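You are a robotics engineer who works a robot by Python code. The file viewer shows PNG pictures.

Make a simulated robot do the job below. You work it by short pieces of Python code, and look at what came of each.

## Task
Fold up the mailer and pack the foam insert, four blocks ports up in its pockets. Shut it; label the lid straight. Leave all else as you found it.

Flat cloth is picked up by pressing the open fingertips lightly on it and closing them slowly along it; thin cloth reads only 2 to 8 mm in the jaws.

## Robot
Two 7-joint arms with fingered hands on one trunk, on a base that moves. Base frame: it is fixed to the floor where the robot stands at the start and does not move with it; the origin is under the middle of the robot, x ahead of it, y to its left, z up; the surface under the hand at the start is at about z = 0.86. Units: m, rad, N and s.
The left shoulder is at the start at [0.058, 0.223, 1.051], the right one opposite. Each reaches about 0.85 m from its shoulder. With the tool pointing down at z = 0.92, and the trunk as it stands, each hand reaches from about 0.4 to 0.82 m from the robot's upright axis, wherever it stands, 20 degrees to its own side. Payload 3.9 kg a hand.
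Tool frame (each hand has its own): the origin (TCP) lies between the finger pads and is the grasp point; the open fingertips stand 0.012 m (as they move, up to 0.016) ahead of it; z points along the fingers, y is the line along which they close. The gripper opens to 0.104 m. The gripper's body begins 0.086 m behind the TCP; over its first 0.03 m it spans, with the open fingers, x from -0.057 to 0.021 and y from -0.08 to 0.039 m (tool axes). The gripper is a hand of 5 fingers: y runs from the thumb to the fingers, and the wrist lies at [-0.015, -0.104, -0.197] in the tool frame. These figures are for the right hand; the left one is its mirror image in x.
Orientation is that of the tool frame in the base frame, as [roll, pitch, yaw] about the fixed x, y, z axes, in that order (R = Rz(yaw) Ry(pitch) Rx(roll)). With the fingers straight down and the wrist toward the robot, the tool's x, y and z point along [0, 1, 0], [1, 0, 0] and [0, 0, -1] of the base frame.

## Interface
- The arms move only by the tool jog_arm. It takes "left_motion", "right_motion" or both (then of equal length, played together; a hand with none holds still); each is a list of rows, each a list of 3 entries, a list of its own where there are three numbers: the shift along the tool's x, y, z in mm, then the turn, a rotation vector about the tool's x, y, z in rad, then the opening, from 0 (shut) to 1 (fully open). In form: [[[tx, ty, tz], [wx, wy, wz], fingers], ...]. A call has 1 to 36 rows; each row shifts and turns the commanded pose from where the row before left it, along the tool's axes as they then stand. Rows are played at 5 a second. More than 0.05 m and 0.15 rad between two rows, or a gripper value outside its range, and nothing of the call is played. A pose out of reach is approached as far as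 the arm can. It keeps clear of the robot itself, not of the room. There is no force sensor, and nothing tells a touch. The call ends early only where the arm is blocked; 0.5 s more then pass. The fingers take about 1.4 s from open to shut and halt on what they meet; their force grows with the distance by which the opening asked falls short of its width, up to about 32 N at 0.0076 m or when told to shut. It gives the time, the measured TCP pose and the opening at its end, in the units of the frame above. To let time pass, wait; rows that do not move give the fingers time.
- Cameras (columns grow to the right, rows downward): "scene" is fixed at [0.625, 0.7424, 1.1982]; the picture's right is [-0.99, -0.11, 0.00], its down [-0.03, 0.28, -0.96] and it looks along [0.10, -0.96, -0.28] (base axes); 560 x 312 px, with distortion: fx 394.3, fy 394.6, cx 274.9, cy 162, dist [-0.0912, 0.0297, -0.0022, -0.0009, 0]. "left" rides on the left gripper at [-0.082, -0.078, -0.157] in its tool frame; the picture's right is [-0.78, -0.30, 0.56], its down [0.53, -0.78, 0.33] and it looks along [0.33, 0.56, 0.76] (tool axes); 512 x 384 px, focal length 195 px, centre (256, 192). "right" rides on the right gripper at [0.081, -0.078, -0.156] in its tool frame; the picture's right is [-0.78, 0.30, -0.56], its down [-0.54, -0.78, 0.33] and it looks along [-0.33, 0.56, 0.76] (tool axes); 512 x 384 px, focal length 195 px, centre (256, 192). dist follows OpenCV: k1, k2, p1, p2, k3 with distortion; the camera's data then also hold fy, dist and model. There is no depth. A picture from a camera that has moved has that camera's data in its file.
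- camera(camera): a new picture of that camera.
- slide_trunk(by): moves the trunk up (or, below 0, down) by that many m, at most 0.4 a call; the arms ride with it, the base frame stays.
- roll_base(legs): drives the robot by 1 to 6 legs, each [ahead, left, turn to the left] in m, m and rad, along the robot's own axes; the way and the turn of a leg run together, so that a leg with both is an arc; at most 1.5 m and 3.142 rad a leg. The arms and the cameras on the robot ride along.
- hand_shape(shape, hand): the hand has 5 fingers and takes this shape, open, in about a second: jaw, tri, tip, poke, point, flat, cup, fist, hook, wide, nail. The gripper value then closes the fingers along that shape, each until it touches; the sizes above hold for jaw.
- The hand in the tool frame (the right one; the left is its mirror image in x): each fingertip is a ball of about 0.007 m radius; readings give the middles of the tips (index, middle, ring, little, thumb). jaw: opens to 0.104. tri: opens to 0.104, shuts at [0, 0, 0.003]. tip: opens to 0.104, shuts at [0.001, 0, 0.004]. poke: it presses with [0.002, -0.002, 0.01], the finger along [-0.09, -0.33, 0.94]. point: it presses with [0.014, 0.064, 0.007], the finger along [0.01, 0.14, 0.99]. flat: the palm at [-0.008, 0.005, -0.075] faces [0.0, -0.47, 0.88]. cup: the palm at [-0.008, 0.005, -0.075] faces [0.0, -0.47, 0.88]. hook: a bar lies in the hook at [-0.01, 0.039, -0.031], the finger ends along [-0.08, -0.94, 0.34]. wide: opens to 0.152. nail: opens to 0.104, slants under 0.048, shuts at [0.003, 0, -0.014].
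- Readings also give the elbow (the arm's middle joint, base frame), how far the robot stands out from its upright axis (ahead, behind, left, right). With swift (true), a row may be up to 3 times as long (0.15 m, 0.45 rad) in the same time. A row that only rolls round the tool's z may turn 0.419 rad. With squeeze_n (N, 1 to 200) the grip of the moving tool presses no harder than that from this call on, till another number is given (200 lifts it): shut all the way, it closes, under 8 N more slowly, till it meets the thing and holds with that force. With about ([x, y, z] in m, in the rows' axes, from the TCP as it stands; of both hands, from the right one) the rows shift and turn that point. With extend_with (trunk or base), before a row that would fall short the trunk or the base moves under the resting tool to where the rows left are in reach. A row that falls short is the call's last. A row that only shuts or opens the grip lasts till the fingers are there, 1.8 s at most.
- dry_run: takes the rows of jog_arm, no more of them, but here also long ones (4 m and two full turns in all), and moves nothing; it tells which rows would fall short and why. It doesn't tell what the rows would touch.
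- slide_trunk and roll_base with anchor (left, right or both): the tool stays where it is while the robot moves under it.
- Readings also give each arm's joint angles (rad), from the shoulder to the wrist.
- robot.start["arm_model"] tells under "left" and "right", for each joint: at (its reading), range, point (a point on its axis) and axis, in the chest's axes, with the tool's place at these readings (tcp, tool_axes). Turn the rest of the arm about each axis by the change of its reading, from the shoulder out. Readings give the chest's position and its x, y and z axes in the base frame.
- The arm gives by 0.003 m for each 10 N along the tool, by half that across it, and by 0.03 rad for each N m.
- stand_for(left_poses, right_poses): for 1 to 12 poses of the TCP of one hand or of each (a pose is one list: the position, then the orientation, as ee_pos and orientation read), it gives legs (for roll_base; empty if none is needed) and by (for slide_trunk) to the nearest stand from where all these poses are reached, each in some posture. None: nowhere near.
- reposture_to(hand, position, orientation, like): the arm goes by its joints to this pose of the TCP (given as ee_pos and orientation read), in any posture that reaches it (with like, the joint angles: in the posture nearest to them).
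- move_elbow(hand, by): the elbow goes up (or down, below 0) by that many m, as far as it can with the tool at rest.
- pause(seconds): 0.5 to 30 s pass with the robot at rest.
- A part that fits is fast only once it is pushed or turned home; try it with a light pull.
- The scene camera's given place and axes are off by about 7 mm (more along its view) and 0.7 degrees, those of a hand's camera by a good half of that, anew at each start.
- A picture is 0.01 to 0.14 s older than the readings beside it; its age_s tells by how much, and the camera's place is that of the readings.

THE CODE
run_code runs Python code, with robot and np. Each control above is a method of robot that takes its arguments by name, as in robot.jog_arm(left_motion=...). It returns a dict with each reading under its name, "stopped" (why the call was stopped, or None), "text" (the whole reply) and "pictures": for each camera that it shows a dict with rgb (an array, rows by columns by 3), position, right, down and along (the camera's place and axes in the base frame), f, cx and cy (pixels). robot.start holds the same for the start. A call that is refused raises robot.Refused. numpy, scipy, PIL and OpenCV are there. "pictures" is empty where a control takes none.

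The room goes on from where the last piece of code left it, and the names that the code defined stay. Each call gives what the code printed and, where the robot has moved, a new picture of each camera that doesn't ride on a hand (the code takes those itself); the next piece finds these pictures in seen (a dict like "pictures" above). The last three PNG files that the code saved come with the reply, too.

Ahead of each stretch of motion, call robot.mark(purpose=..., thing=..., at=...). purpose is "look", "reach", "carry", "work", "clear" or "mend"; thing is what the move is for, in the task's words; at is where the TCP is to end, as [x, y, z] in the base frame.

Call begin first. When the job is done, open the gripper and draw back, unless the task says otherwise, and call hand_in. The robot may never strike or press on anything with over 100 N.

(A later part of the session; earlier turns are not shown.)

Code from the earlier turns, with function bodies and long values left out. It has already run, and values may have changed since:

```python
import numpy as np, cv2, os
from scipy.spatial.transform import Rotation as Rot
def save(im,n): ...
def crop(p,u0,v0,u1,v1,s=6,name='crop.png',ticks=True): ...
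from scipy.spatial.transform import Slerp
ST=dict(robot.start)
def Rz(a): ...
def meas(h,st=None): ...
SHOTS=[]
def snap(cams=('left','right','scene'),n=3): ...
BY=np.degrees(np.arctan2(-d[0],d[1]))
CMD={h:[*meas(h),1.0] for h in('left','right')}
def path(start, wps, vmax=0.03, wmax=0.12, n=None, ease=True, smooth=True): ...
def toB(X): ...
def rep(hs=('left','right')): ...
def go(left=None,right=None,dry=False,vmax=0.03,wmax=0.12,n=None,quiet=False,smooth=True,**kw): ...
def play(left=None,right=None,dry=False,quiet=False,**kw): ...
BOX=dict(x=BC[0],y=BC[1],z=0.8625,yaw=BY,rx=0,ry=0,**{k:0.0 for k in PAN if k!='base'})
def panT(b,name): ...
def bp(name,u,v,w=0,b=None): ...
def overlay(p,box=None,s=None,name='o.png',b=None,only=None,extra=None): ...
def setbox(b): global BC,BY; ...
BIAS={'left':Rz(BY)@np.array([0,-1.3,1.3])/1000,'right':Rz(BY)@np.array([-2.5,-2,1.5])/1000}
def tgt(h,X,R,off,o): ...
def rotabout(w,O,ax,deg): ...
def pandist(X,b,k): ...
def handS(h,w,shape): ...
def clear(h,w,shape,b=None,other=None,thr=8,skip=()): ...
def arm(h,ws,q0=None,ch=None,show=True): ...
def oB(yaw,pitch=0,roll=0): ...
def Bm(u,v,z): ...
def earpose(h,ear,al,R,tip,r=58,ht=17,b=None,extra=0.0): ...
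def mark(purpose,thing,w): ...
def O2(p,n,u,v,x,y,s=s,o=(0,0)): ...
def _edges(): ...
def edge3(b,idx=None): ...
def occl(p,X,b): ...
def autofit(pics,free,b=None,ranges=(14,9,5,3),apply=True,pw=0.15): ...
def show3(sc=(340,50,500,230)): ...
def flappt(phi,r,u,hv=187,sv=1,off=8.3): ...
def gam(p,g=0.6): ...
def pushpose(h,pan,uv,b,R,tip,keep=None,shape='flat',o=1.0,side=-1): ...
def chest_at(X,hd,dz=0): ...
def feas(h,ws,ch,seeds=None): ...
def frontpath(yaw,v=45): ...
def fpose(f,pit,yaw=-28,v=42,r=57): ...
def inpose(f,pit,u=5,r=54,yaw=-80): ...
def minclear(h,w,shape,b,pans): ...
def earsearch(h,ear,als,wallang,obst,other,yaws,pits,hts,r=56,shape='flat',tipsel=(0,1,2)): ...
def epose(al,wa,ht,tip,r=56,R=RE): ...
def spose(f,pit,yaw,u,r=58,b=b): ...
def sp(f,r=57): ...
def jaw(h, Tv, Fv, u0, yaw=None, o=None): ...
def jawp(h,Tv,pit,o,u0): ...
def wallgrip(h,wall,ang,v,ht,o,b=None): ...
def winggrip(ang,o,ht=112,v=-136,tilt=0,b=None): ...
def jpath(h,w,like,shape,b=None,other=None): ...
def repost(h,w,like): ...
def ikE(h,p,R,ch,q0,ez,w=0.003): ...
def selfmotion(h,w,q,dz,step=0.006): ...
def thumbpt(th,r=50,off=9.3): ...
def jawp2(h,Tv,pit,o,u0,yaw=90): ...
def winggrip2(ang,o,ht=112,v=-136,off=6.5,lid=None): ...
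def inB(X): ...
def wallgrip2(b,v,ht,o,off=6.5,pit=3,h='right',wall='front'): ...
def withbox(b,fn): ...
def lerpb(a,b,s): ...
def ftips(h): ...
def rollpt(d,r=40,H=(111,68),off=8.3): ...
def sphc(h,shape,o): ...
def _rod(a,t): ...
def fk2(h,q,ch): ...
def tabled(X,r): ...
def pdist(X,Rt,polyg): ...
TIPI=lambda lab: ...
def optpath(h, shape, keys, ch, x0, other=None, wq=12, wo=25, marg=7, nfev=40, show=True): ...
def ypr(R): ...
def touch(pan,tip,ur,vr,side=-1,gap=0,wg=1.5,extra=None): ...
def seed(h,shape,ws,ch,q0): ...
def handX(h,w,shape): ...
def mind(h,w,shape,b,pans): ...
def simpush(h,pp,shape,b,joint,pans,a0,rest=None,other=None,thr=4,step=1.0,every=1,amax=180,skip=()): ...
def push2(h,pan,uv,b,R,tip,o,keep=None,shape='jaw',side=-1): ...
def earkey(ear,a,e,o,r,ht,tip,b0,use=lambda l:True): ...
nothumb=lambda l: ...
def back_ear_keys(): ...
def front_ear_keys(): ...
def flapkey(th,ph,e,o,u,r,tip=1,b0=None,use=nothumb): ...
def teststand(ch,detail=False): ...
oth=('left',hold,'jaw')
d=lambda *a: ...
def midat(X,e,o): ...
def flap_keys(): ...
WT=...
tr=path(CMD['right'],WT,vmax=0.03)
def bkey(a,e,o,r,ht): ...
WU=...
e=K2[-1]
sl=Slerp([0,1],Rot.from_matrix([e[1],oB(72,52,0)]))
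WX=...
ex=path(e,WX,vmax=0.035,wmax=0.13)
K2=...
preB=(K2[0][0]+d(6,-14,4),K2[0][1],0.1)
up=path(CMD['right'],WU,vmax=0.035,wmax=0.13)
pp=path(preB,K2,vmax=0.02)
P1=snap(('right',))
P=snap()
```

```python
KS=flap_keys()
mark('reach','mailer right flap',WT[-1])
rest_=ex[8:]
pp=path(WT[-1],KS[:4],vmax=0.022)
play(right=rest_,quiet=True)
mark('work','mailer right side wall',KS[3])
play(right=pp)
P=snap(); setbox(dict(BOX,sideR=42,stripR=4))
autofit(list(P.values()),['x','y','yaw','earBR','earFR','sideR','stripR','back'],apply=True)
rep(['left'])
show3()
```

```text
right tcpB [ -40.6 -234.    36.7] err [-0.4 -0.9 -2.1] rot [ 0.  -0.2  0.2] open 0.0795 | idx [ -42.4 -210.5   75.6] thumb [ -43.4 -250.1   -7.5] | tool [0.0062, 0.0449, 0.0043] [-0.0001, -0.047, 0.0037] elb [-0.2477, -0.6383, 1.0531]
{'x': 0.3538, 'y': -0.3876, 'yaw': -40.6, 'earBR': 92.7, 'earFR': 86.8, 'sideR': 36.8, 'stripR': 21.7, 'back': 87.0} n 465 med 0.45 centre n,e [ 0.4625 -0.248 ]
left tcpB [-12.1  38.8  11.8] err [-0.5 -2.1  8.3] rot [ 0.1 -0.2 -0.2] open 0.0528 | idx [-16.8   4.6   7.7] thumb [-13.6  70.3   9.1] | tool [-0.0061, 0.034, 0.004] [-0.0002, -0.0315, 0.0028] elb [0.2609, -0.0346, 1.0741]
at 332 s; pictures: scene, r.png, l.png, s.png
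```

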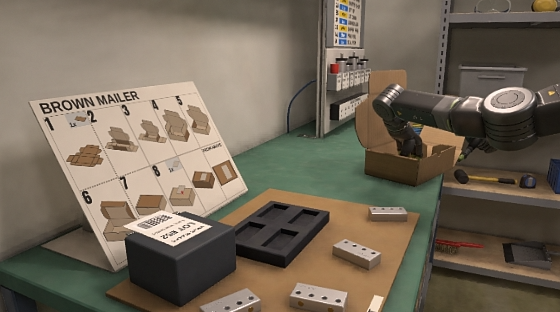

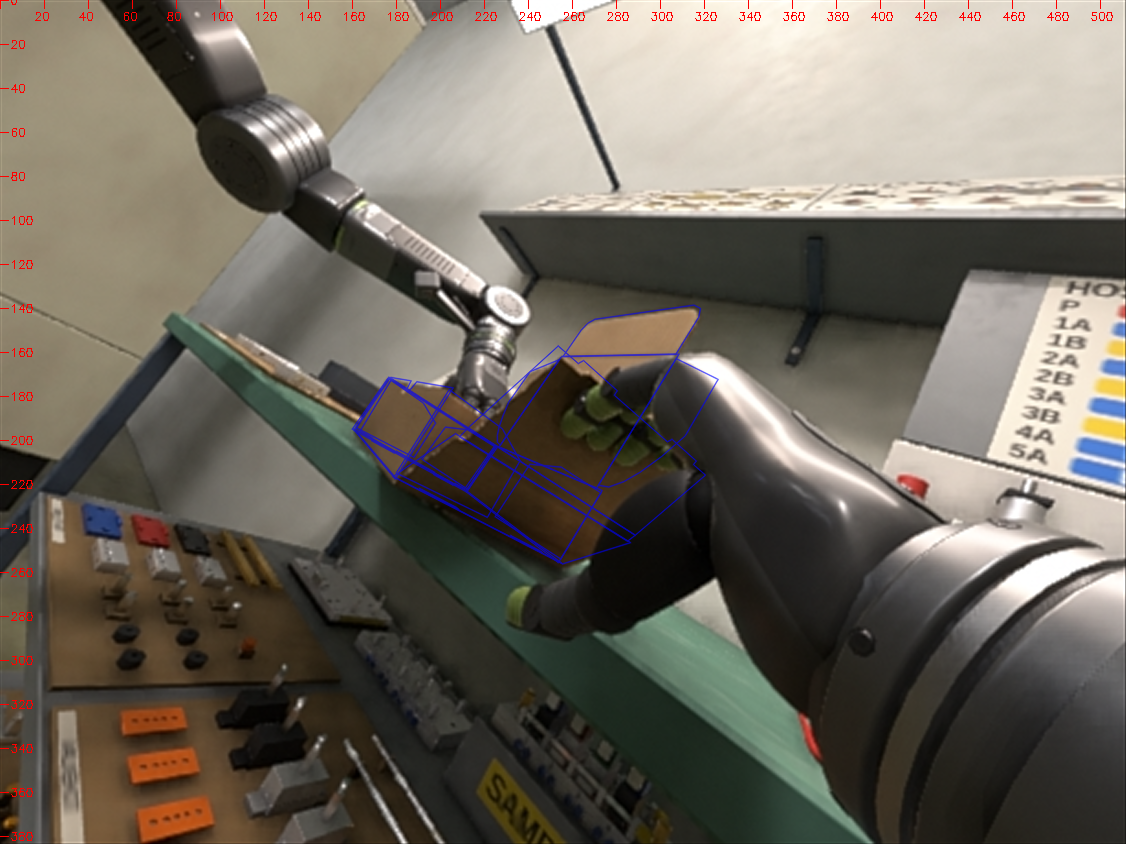

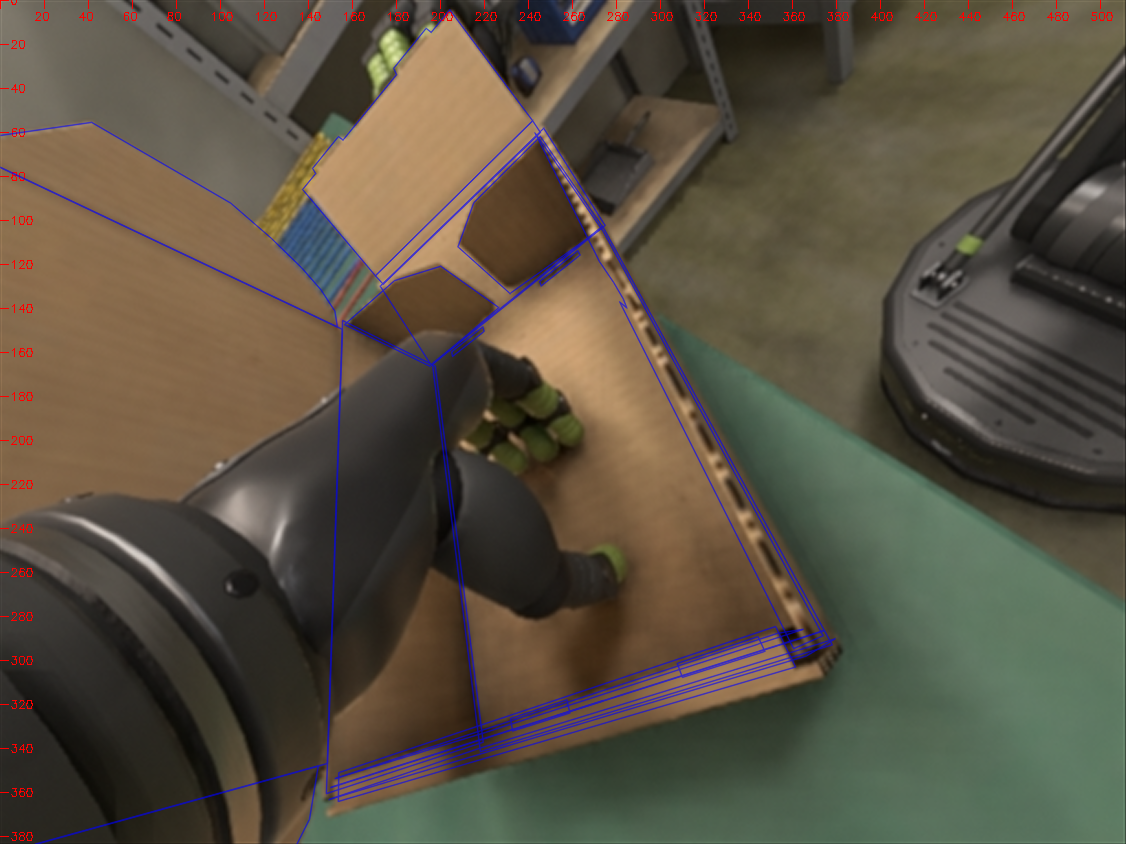

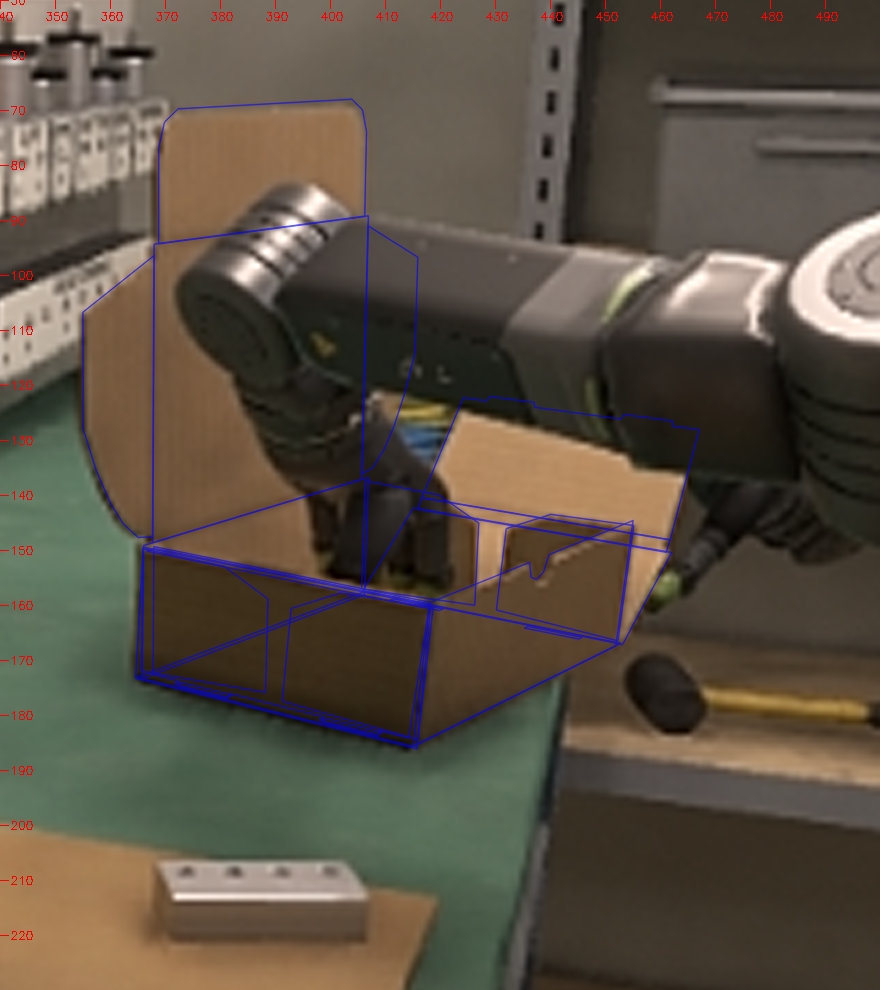

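```python
Rp,t=panT(BOX,'inR'); print(((ftips('right')-t)@Rp*1000).round(1))
def fkey(th,ph,e,o,u,r=45):
    return flapkey(th,ph,e,o,u,r,tip=0)
seq=[(50,30,(86,60,0),0.7,-30),(62,38,(90,56,0),0.68,-19),(74,47,(90,54,0),0.66,-18),(83,55,(90,52,0),0.62,-18)]
W=[];Bs=[]
for s in seq:
    w,b=fkey(*s); W.append(w); Bs.append(b)
b=dict(BOX,sideR=90,stripR=65); Fv=toB(bp('inR',0,-194.5-45,-9.5,b))*1000
W.append(jaw('right',(127,42),(-Fv[1],Fv[2]),-12)); Bs.append(b)
for w,b in zip(W,Bs):
    X=handX('right',w,'jaw')[0]; ti=TIPI(sphc('right','jaw',1)[2])
    print(b['sideR'],ypr(w[1]).round(),round(w[2],2),(toB(X[0])*1000).round(),(toB(X[ti['thT']])*1000).round(),clear('right',w,'jaw',b,other=oth,thr=14))
pp=path(CMD['right'],W,vmax=0.02); print([round(w[2],3) for w in pp])
play(right=pp,dry=True)
```

```text
[[ -42.4 -237.   -14.7]
 [ -25.1 -240.7  -14.1]
 [  -9.1 -245.5  -21.5]
 [   3.2 -259.   -30.1]
 [ -43.2 -187.   -92. ]]
50 [86. 60.  0.] 0.7 [ -30. -180.  102.] [ -27. -225.   26.] ['inR:idxT 0']
62 [90. 56.  0.] 0.68 [ -19. -150.  113.] [ -13. -199.   42.] ['inR:midT -0']
74 [90. 54.  0.] 0.66 [ -18. -117.  115.] [ -12. -167.   48.] ['inR:midT -0']
83 [90. 52.  0.] 0.62 [-18. -93. 109.] [ -12. -143.   47.] ['sideR:thT 10', 'inR:midT -0']
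90 [90. 46. -0.] 0.59 [-18. -73.  97.] [ -12. -127.   42.] ['earFR:thT -1', 'sideR:thT -0', 'inR:midT -1']
[0.744, 0.725, 0.703, 0.691, 0.68, 0.668, 0.652, 0.622, 0.601, 0.594]
10 rows: ['every row is in reach']
at 332 s; pictures: scene
```

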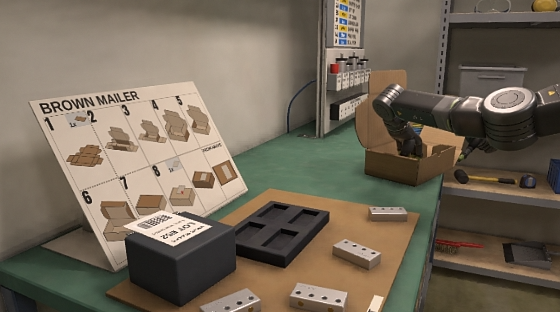

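```python
def quant(pp,o0,q=0.035):
    out=[]; o=o0; oe=pp[-1][2]
    for w in pp:
        if abs(w[2]-o)>=q and (abs(oe-w[2])>=q or w[2]==oe): o=w[2]
        elif abs(w[2]-oe)<q*0.5 and abs(oe-o)>=0.03: o=oe
        out.append((w[0],w[1],float(o)))
    return out
pp=quant(pp,CMD['right'][2]); print([round(w[2],3) for w in pp])
mark('work','mailer right side wall',W[-1])
play(right=pp)
P=snap(); setbox(dict(BOX,sideR=88,stripR=66,earFR=91))
autofit(list(P.values()),['x','y','yaw','earBR','earFR','sideR','stripR','back','front'],apply=True)
rep(['left']); print(inB(ftips('right')).round(1)); print([pandist(ftips('right'),BOX,k).round(1) for k in ('sideR','inR')])
show3()
```

```text
[0.75, 0.75, 0.703, 0.703, 0.703, 0.703, 0.652, 0.652, 0.594, 0.594]
right tcpB [ -11.9 -104.7   72.4] err [ 0.1 -2.9  0.7] rot [ 0.1 -0.4 -0.3] open 0.0606 | idx [-17.6 -74.5  97.4] thumb [ -11.4 -131.5   41.2] | tool [0.0058, 0.0389, 0.0048] [-0.0005, -0.041, 0.002] elb [-0.1395, -0.6345, 1.095]
{'x': 0.3558, 'y': -0.3865, 'yaw': -40.5, 'earBR': 92.0, 'earFR': 91.8, 'sideR': 89.7, 'stripR': 65.6, 'back': 86.8, 'front': 88.6} n 521 med 0.43 centre n,e [ 0.464  -0.2464]
left tcpB [-12.7  37.6  11.8] err [-0.4 -1.3  8.3] rot [ 0.3 -0.2 -0.2] open 0.0529 | idx [-16.9   4.    7.7] thumb [-14.5  69.4   9. ] | tool [-0.0055, 0.0334, 0.0039] [-0.0005, -0.0318, 0.003] elb [0.2609, -0.0346, 1.0741]
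[[ -18.5  -76.5   97.4]
 [  -1.9  -78.5   96.1]
 [  14.5  -80.3  101.2]
 [  30.3  -86.9  111.8]
 [ -12.3 -133.5   41.2]]
[array([50.2, 47.8, 49.7, 53.4, 14. ]), array([ 8.1,  7.9, 13.2, 25.6, 36.3])]
at 335 s; pictures: scene, r.png, l.png, s.png
```

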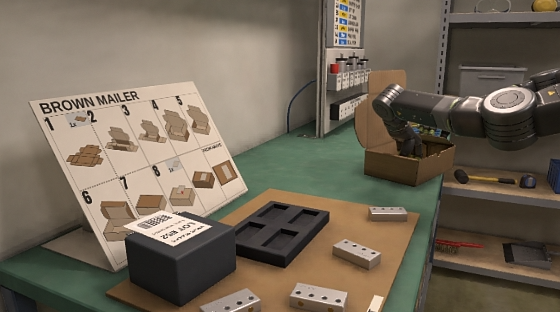

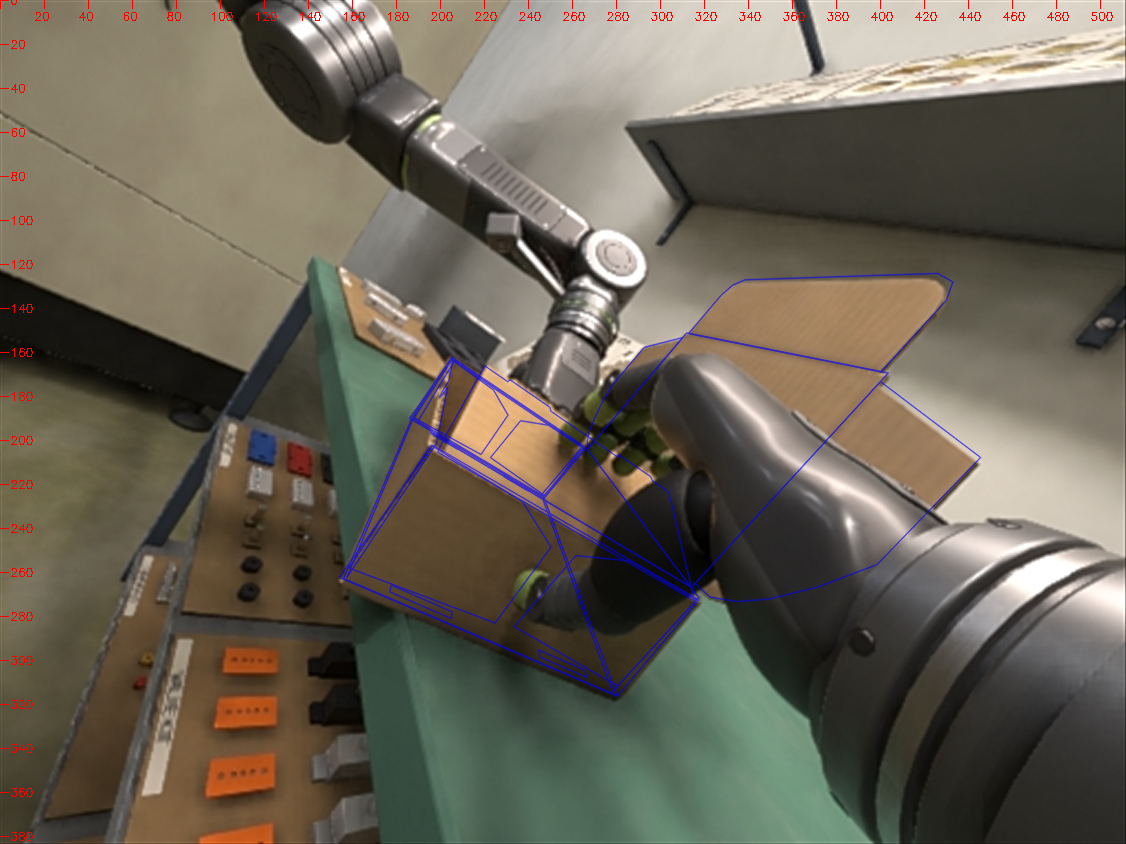

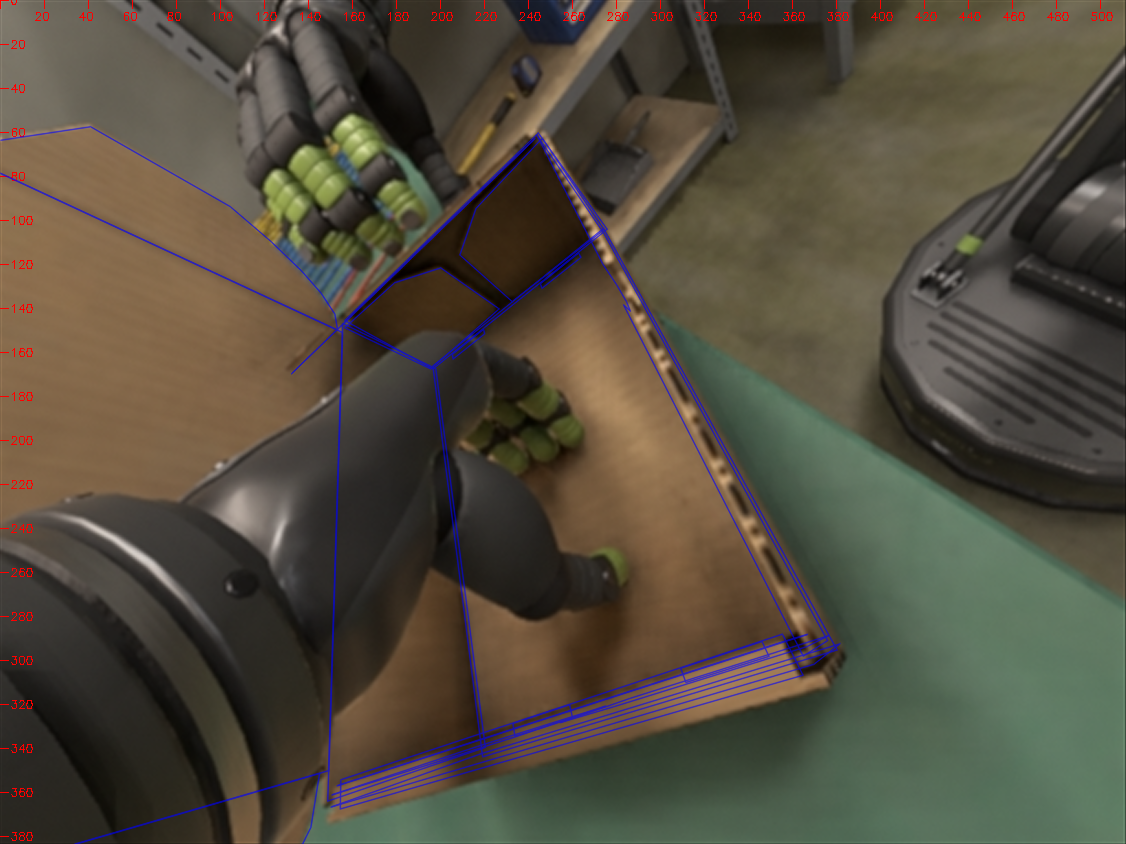

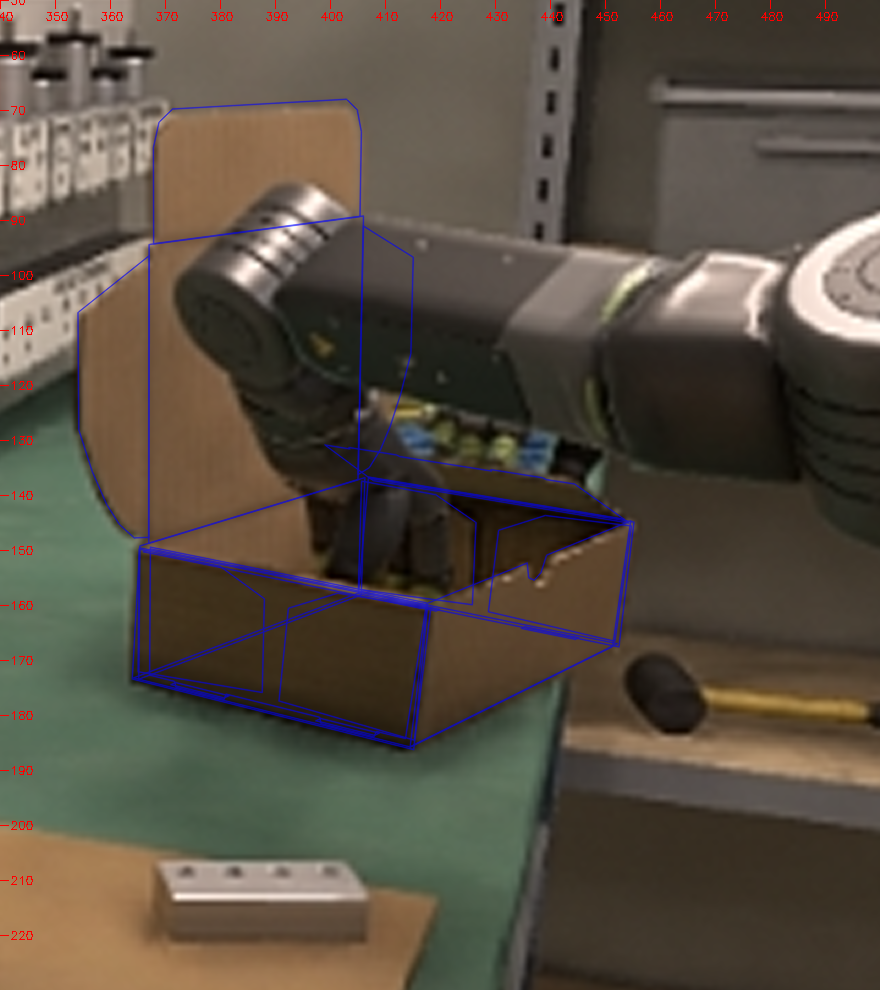

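```python
BIAS['right']=d(0,-1.5,0)
W=[jaw('right',(127.5,41),rollpt(-8,r=42),-12),jaw('right',(127,39),rollpt(10,r=41),-12),jaw('right',(127,37),rollpt(28),-12),jaw('right',(127,35),rollpt(46),-12),jaw('right',(127,33),rollpt(62,r=40),-12)]
W2=[jaw('right',(127,32),rollpt(76,r=39),-12),jaw('right',(126,30.5),(104,33),-12,o=0.0)]
for w in W+W2: print(ypr(w[1]).round(),round(w[2],2),clear('right',w,'jaw',dict(BOX,stripR=90,inR=90),other=oth,thr=3))
pp=path(CMD['right'],W,n=9,ease=False); oo=np.linspace(CMD['right'][2],W[-1][2],10)[1:]; pp=[(w[0],w[1],float(o)) for w,o in zip(pp,oo)]
mark('work','mailer right inner wall',W2[-1])
play(right=pp)
P=snap(); setbox(dict(BOX,stripR=90,inR=60))
autofit(list(P.values()),['x','y','yaw','sideR','inR','back','front'],apply=True)
print(inB(ftips('right')).round(1))
overlay(P['left'],box=(120,20,320,200),s=5.5,name='l.png'); overlay(P['right'],box=(130,130,350,350),s=5,name='r.png')
```

```text
[90. 36.  0.] 0.53 ['sideR:thT 0']
[90. 27.  0.] 0.48 ['sideR:thT -0']
[90. 19.  0.] 0.42 ['sideR:thT -0']
[90. 11.  0.] 0.34 ['sideR:thT -0']
[90.  5.  0.] 0.26 ['sideR:thT -0']
[90.  0.  0.] 0.18 ['sideR:thT -0']
[90.  6.  0.] 0.0 ['earFR:idxT -6', 'earBR:ringT -6', 'sideR:thT -1', 'inR:idxT -7']
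right tcpB [ -10.9 -103.9   38.5] err [1.1 0.3 0.9] rot [ 0.  -0.5 -0.2] open 0.0312 | idx [-17.4 -80.8  35.9] thumb [ -11.3 -120.1   34.9] | tool [0.0066, 0.0228, 0.0046] [0.0004, -0.0164, 0.0021] elb [-0.052, -0.598, 1.2356]
{'x': 0.3582, 'y': -0.3839, 'yaw': -40.4, 'sideR': 94.6, 'inR': 64.3, 'back': 87.0, 'front': 88.3} n 374 med 0.5 centre n,e [ 0.4654 -0.2432]
[[ -17.8  -84.3   35.9]
 [  -0.5  -81.7   35.7]
 [  16.3  -84.2   40.8]
 [  32.4  -86.6   53. ]
 [ -11.8 -123.6   34.9]]
at 338 s; pictures: scene, l.png, r.png
```

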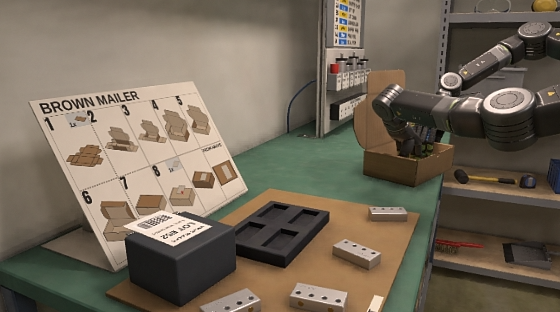

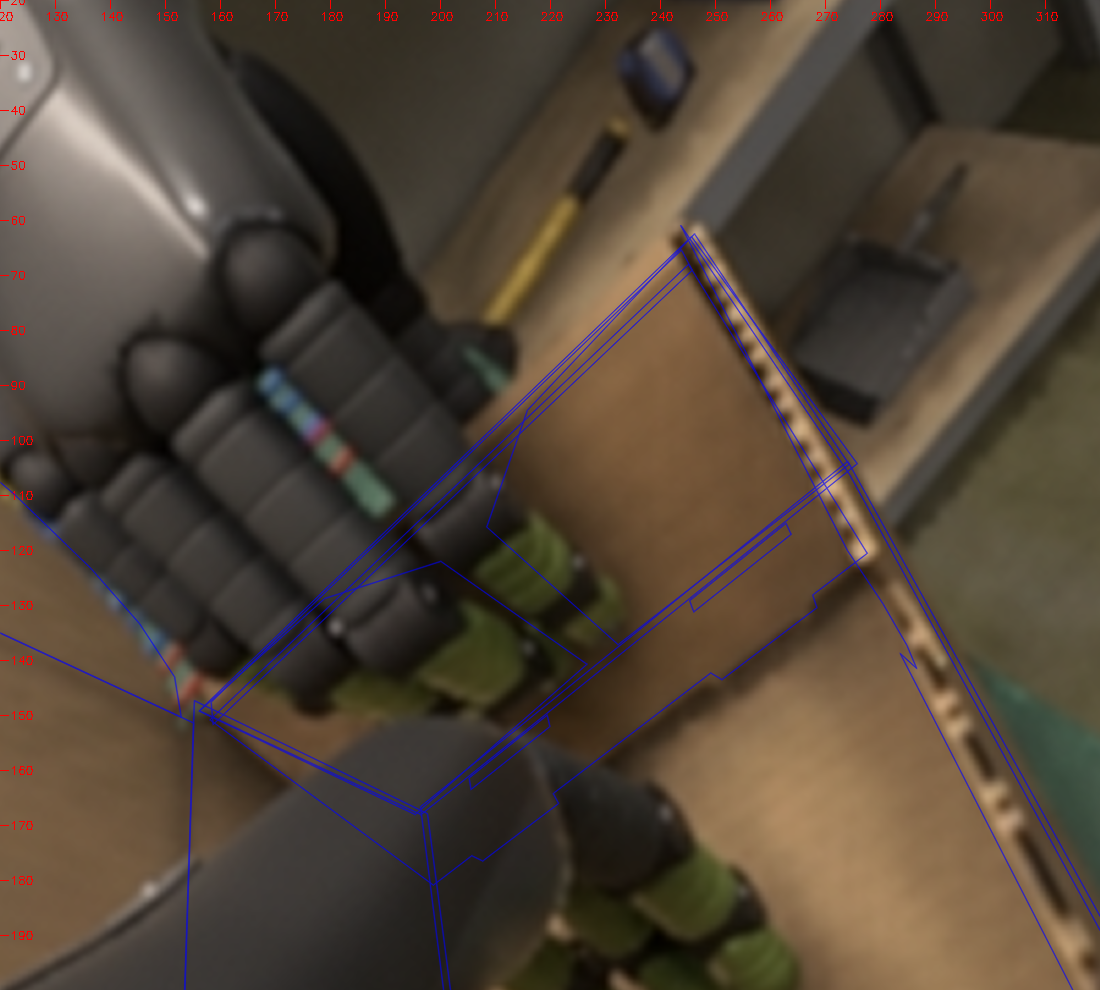

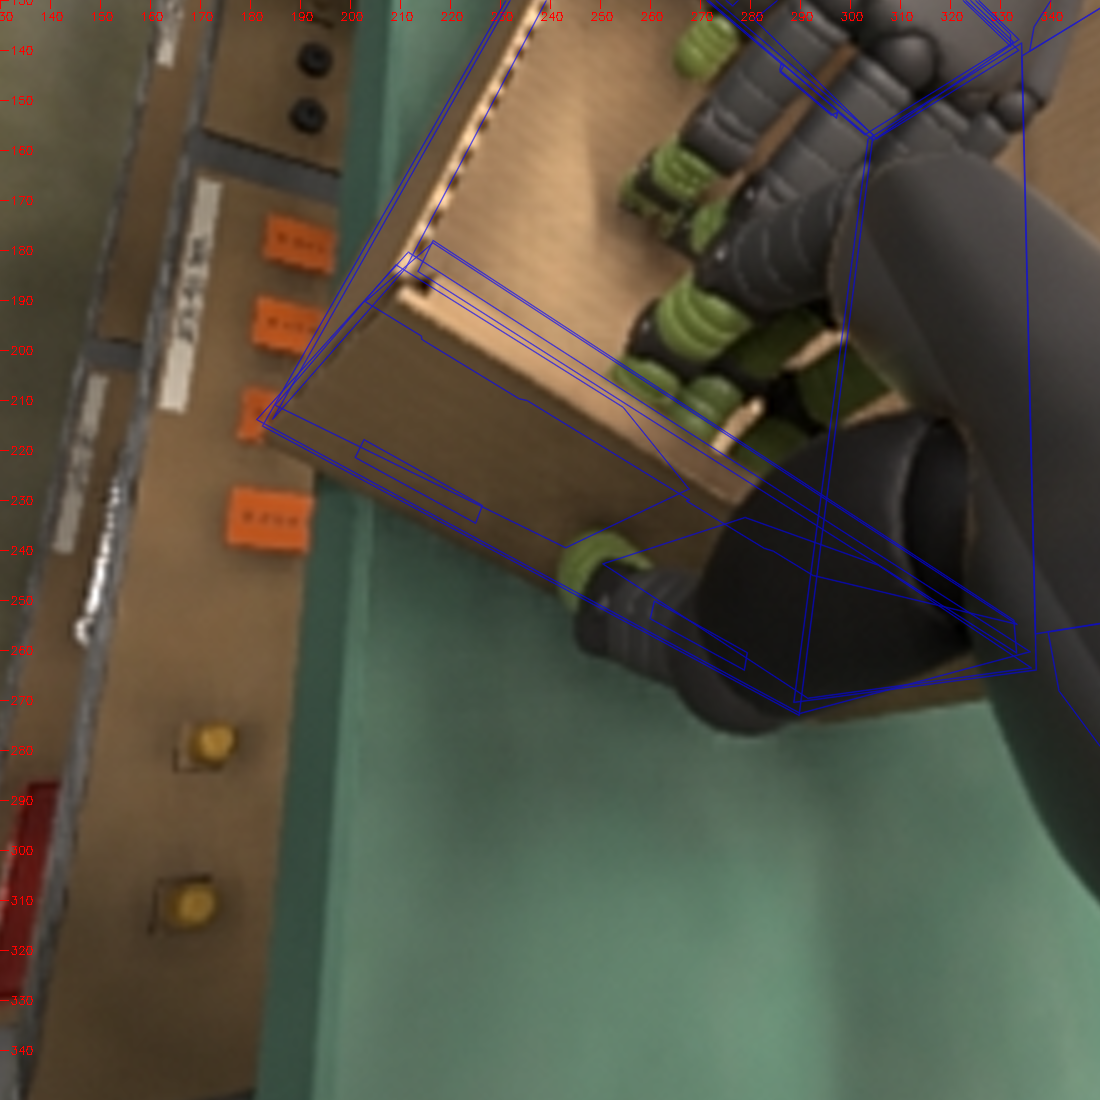

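```python
BOX['sideR']=90; BIAS['right']=np.zeros(3)
W2=[jaw('right',(126,33),rollpt(77,r=38),-12),tgt('right',Bm(-11,-113.5,36),oB(90,8),[0,0,0],0.0)]
pp=path(CMD['right'],W2,n=4,ease=False); oo=[0.2,0.13,0.06,0.0]; pp=[(w[0],w[1],float(o)) for w,o in zip(pp,oo)]
r=play(right=pp+[pp[-1]]*2)
print(ST['right_fingertips'])
P=snap(n=5); setbox(dict(BOX,stripR=90,inR=90))
print(inB(ftips('right')).round(1))
pg=dict(P['left']); pg['rgb']=gam(pg,0.6)
overlay(pg,box=(150,40,300,190),s=7,name='l.png'); crop(pg,150,40,300,190,s=7,name='l2.png'); overlay(P['right'],box=(130,130,350,350),s=5,name='r.png')
```

```text
right tcpB [ -11.5 -112.2   36.9] err [-0.5  1.3  0.9] rot [0.1 0.1 0.1] open 0.0188 | idx [-17.1 -93.2  35.9] thumb [ -11.7 -122.3   34.5] | tool [0.0056, 0.0187, 0.0037] [0.0002, -0.0103, 0.001] elb [-0.064, -0.6046, 1.2173]
[[0.0056, 0.0187, 0.0037], [-0.0109, 0.0192, 0.0038], [-0.0275, 0.0186, 0.0006], [-0.0427, 0.0157, -0.0128], [0.0002, -0.0103, 0.001]]
[[ -17.1  -93.2   35.9]
 [  -0.6  -92.6   35.8]
 [  16.   -93.7   38.8]
 [  31.2  -98.4   51.6]
 [ -11.7 -122.3   34.5]]
at 340 s; pictures: scene, l.png, l2.png, r.png
```

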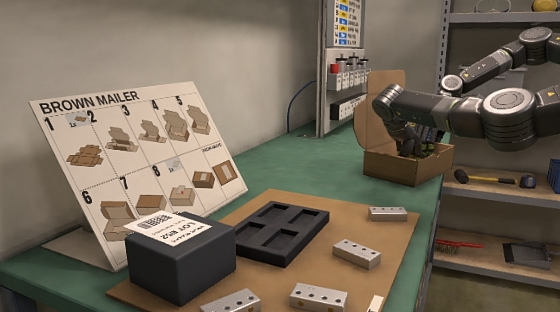

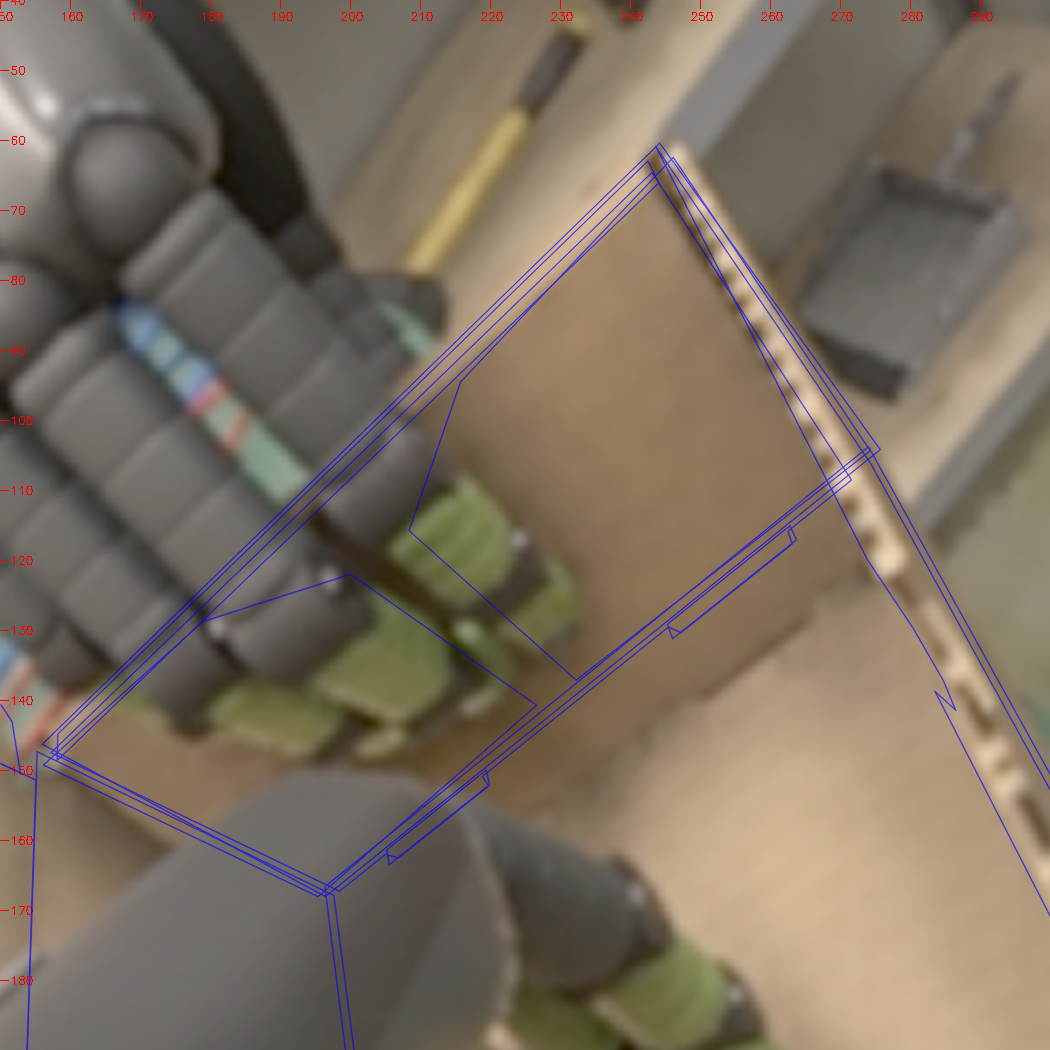

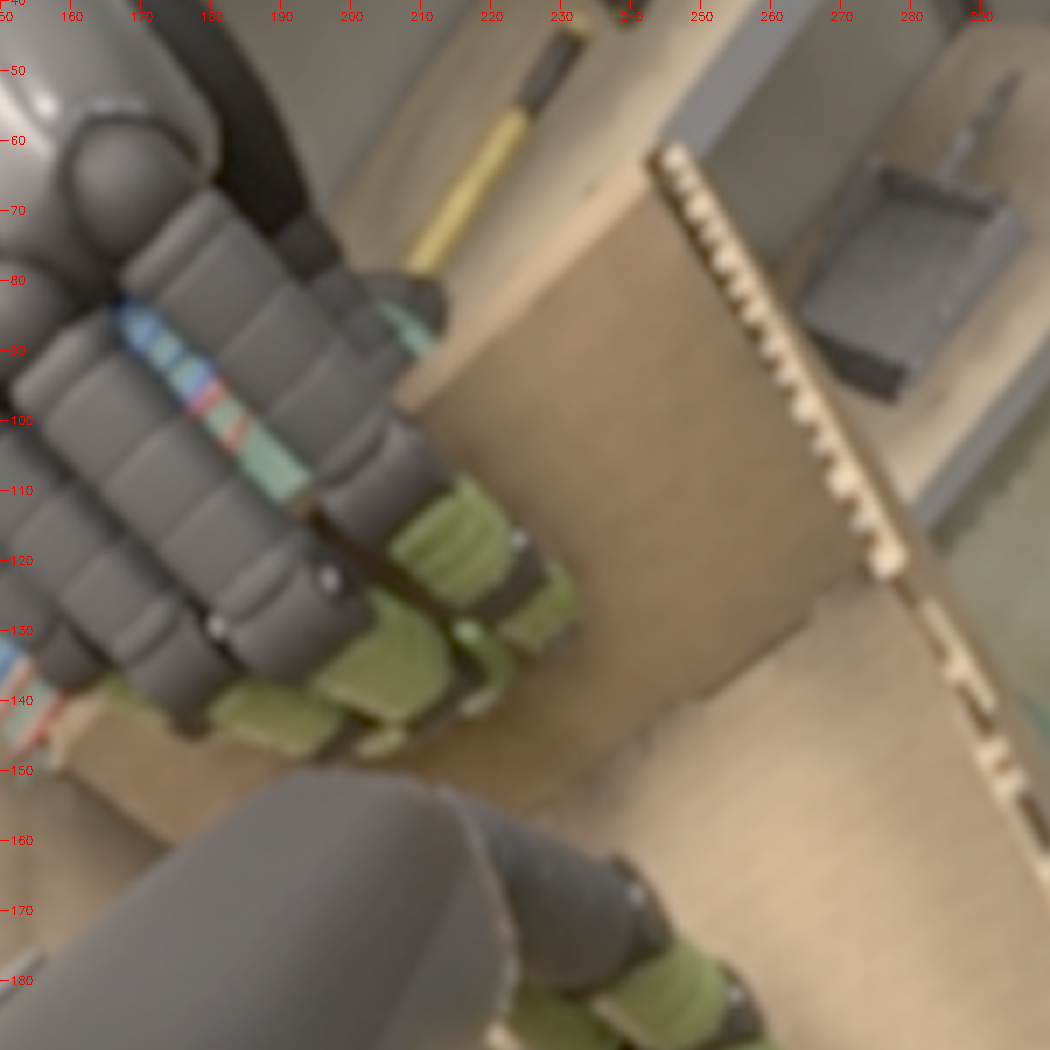

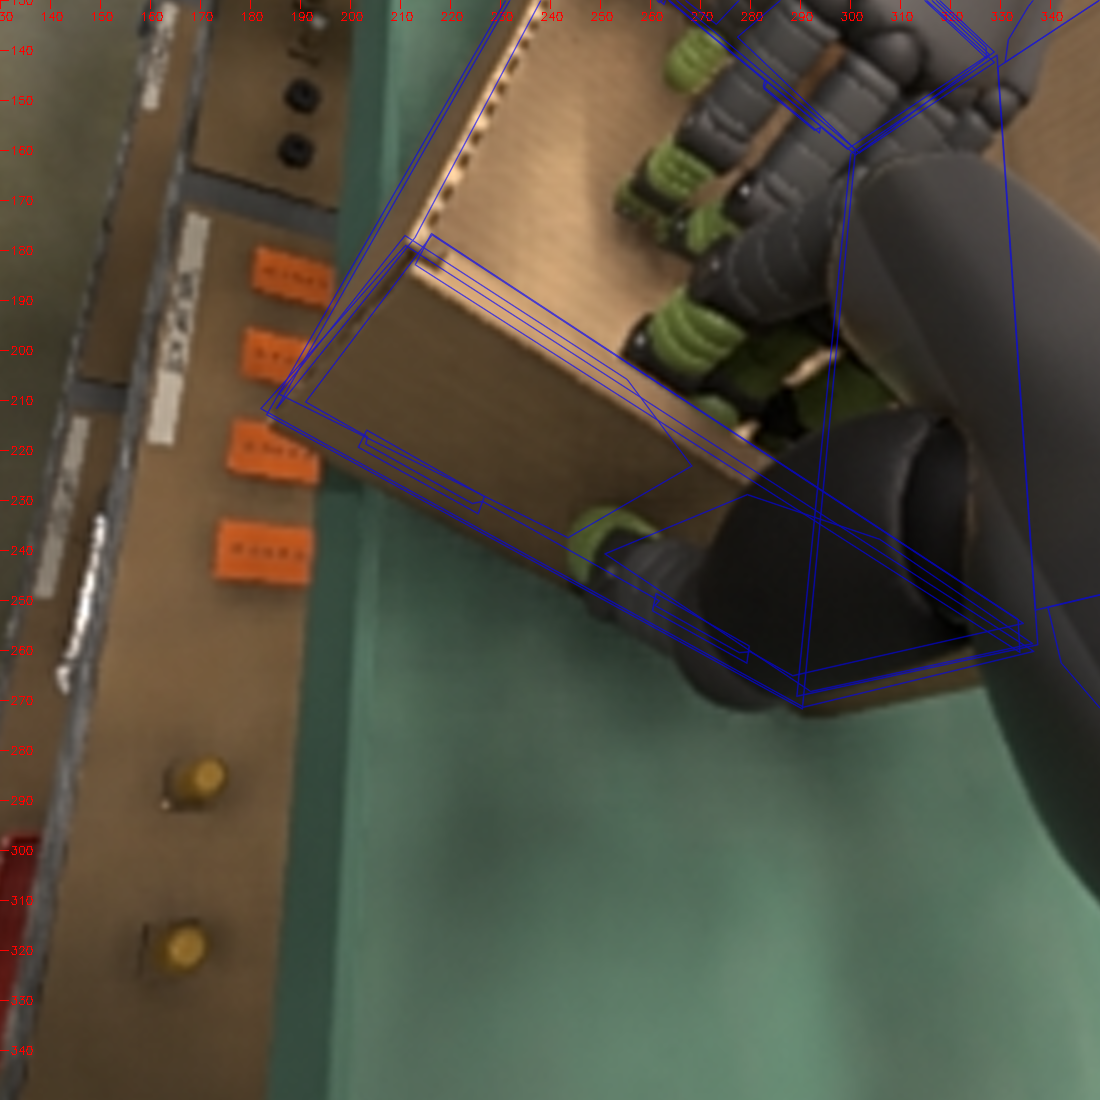

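```python
c=CMD['right']; uax=Rz(BY)@np.array([1,0,0])
pt=c[0]+c[1]@np.array([0,-0.008,0.002])
w=rotabout(c,pt,uax,12); w=(w[0]+d(0,-1,1.5),w[1],0.0); print(ypr(w[1]))
mark('work','mailer right inner wall tabs',w)
r=go(right=[w],n=5)
P=snap(n=5)
print(inB(ftips('right')).round(1))
pg=dict(P['left']); pg['rgb']=gam(pg,0.6)
overlay(pg,box=(150,40,300,190),s=7,name='l.png'); crop(pg,150,40,300,190,s=7,name='l2.png')
```

```text
[90. 20.  0.]
right tcpB [ -11.  -116.5   36.3] err [ 0.  -1.2 -2.7] rot [-0.5  0.2  0.4] open 0.0143 | idx [ -15.4 -104.5   37.3] thumb [ -10.  -122.    34.4] | tool [0.0043, 0.0117, 0.0031] [-0.0009, -0.0058, 0.0] elb [-0.0978, -0.6262, 1.174]
[[ -15.4 -104.5   37.3]
 [  -1.4 -103.2   38.9]
 [  16.6 -101.9   42.3]
 [  32.3 -103.8   52.7]
 [ -10.  -122.    34.4]]
at 341 s; pictures: scene, l.png, l2.png
```

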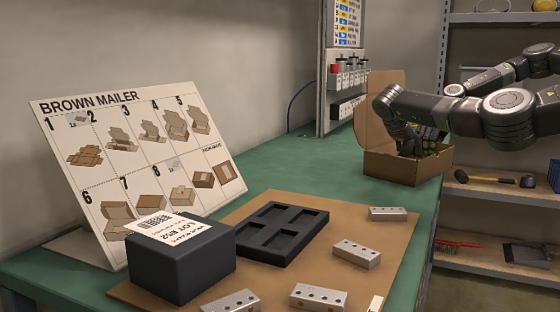

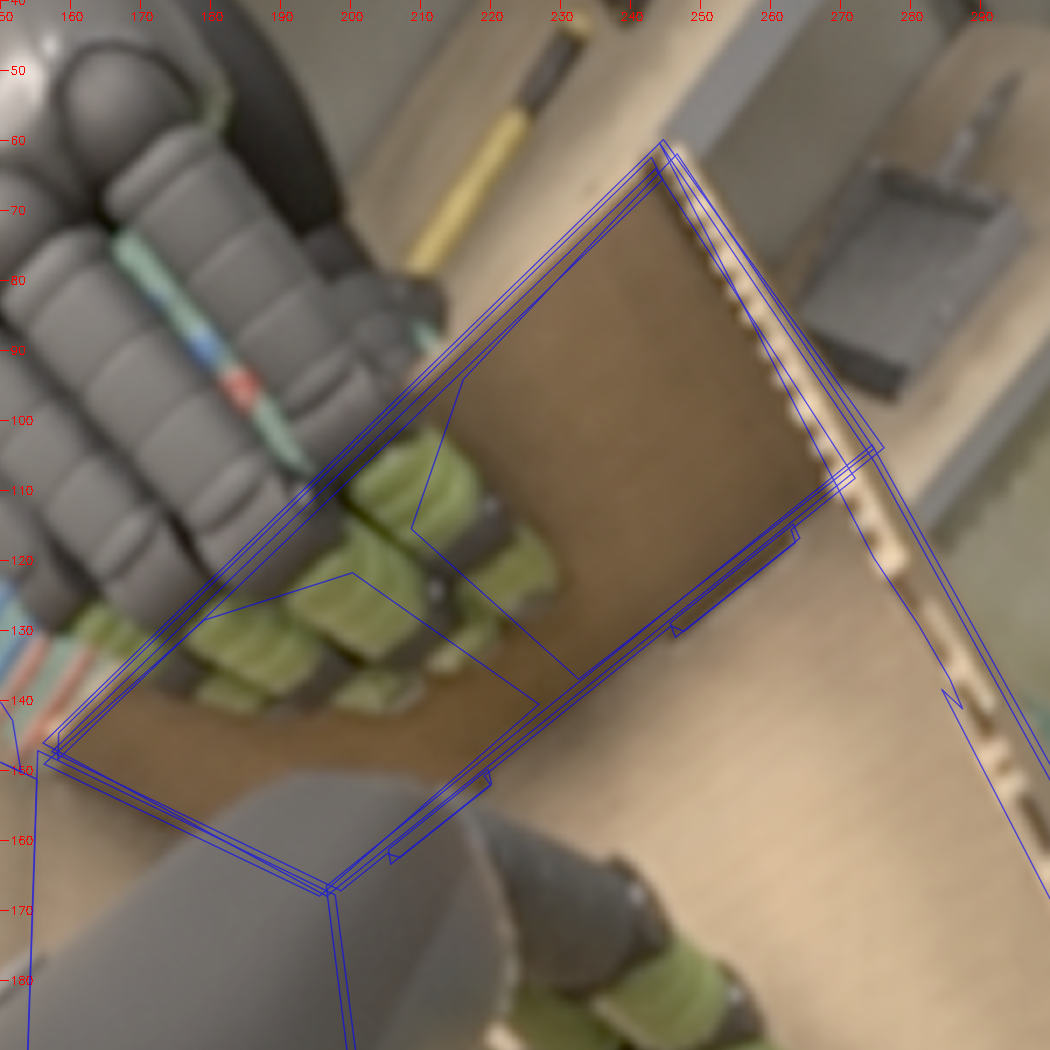

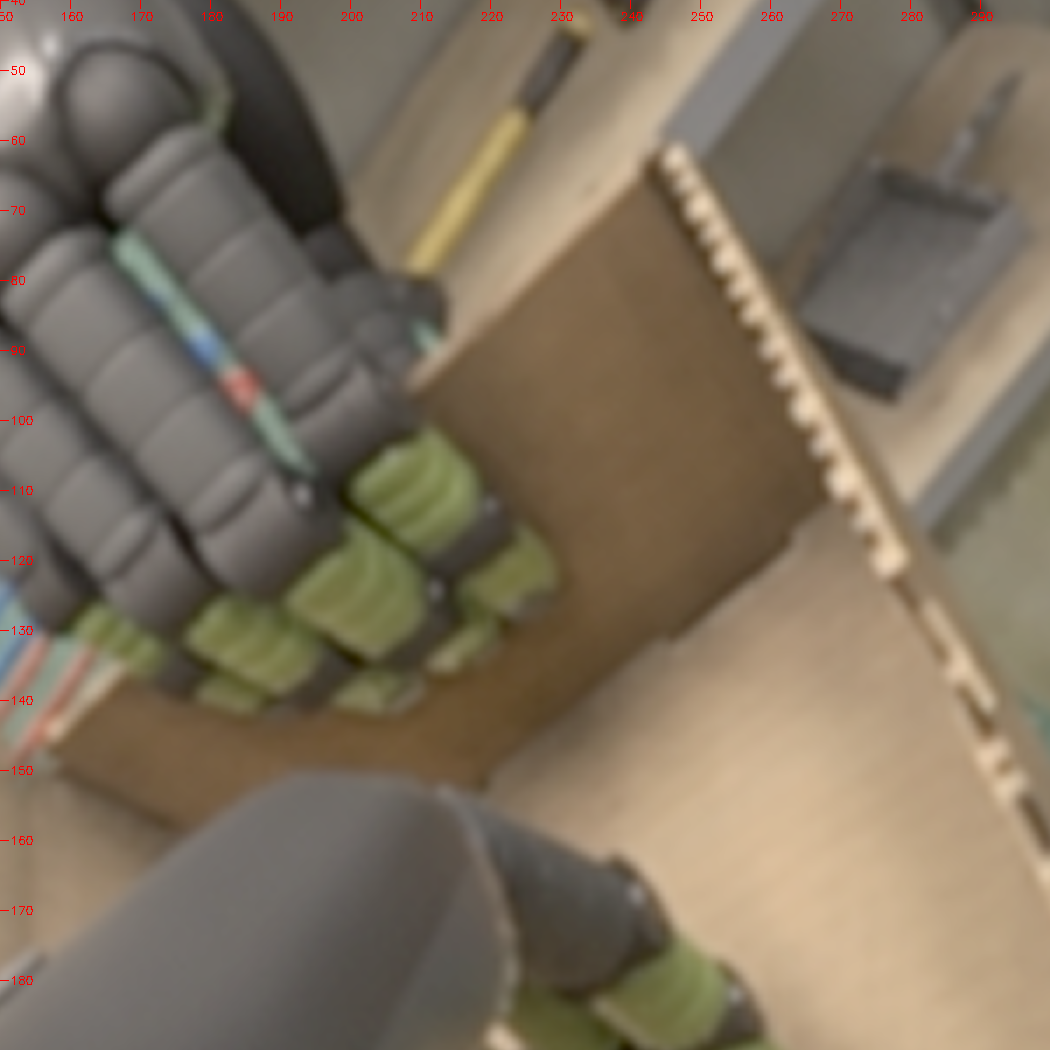

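```python
c=CMD['right']; p0=c[0]+c[1]@np.array([0,0.002,0.003])
w=rotabout(c,p0,uax,-20); w=(w[0]+d(0,0,-8),w[1],0.0); print(ypr(w[1]))
mark('work','mailer right inner wall tabs',w)
go(right=[w],n=6)
Pa=snap(('left',),n=5)
w2=jaw('right',(131,36),(92,36),-12)
mark('clear','mailer right inner wall',w2)
c=CMD['right']; up_=(c[0]+d(0,0,4.5),c[1],0.0)
play(right=[up_]+path((up_[0],up_[1],0.06),[w2],n=3,ease=False))
P=snap(n=5)
print(inB(ftips('right')).round(1))
ims=[]
for S in (SHOTS[-3],Pa,P):
    pg=dict(S['left']); pg['rgb']=gam(pg,0.6); ims.append(crop(pg,205,50,285,165,s=6,name=None))
save(np.hstack(ims),'cmp.png'); overlay(P['right'],box=(130,130,350,350),s=5,name='r.png')
```

```text
[ 9.00000000e+01  1.27222187e-14 -1.27222187e-14]
right tcpB [ -11.6 -116.1   36.3] err [-0.6 -1.7  4.4] rot [-0.  -0.6 -0.1] open 0.0131 | idx [ -15.9 -104.4   34.5] thumb [ -12.6 -122.8   34.7] | tool [0.0044, 0.0117, 0.0018] [0.001, -0.0067, 0.0015] elb [-0.0486, -0.5898, 1.2357]
right tcpB [ -11.8 -114.    38.4] err [ 0.2 -3.  -0.4] rot [-0.1 -0.2 -0. ] open 0.0235 | idx [-19.1 -98.6  35.3] thumb [ -13.3 -125.5   37.2] | tool [0.0073, 0.0153, 0.0031] [0.0015, -0.0115, 0.0012] elb [-0.0484, -0.5891, 1.2399]
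[[ -19.1  -98.6   35.3]
 [  -2.1  -99.2   36.4]
 [  16.1  -97.    39.6]
 [  31.2  -95.2   52.2]
 [ -13.3 -125.5   37.2]]
at 345 s; pictures: scene, cmp.png, r.png
```

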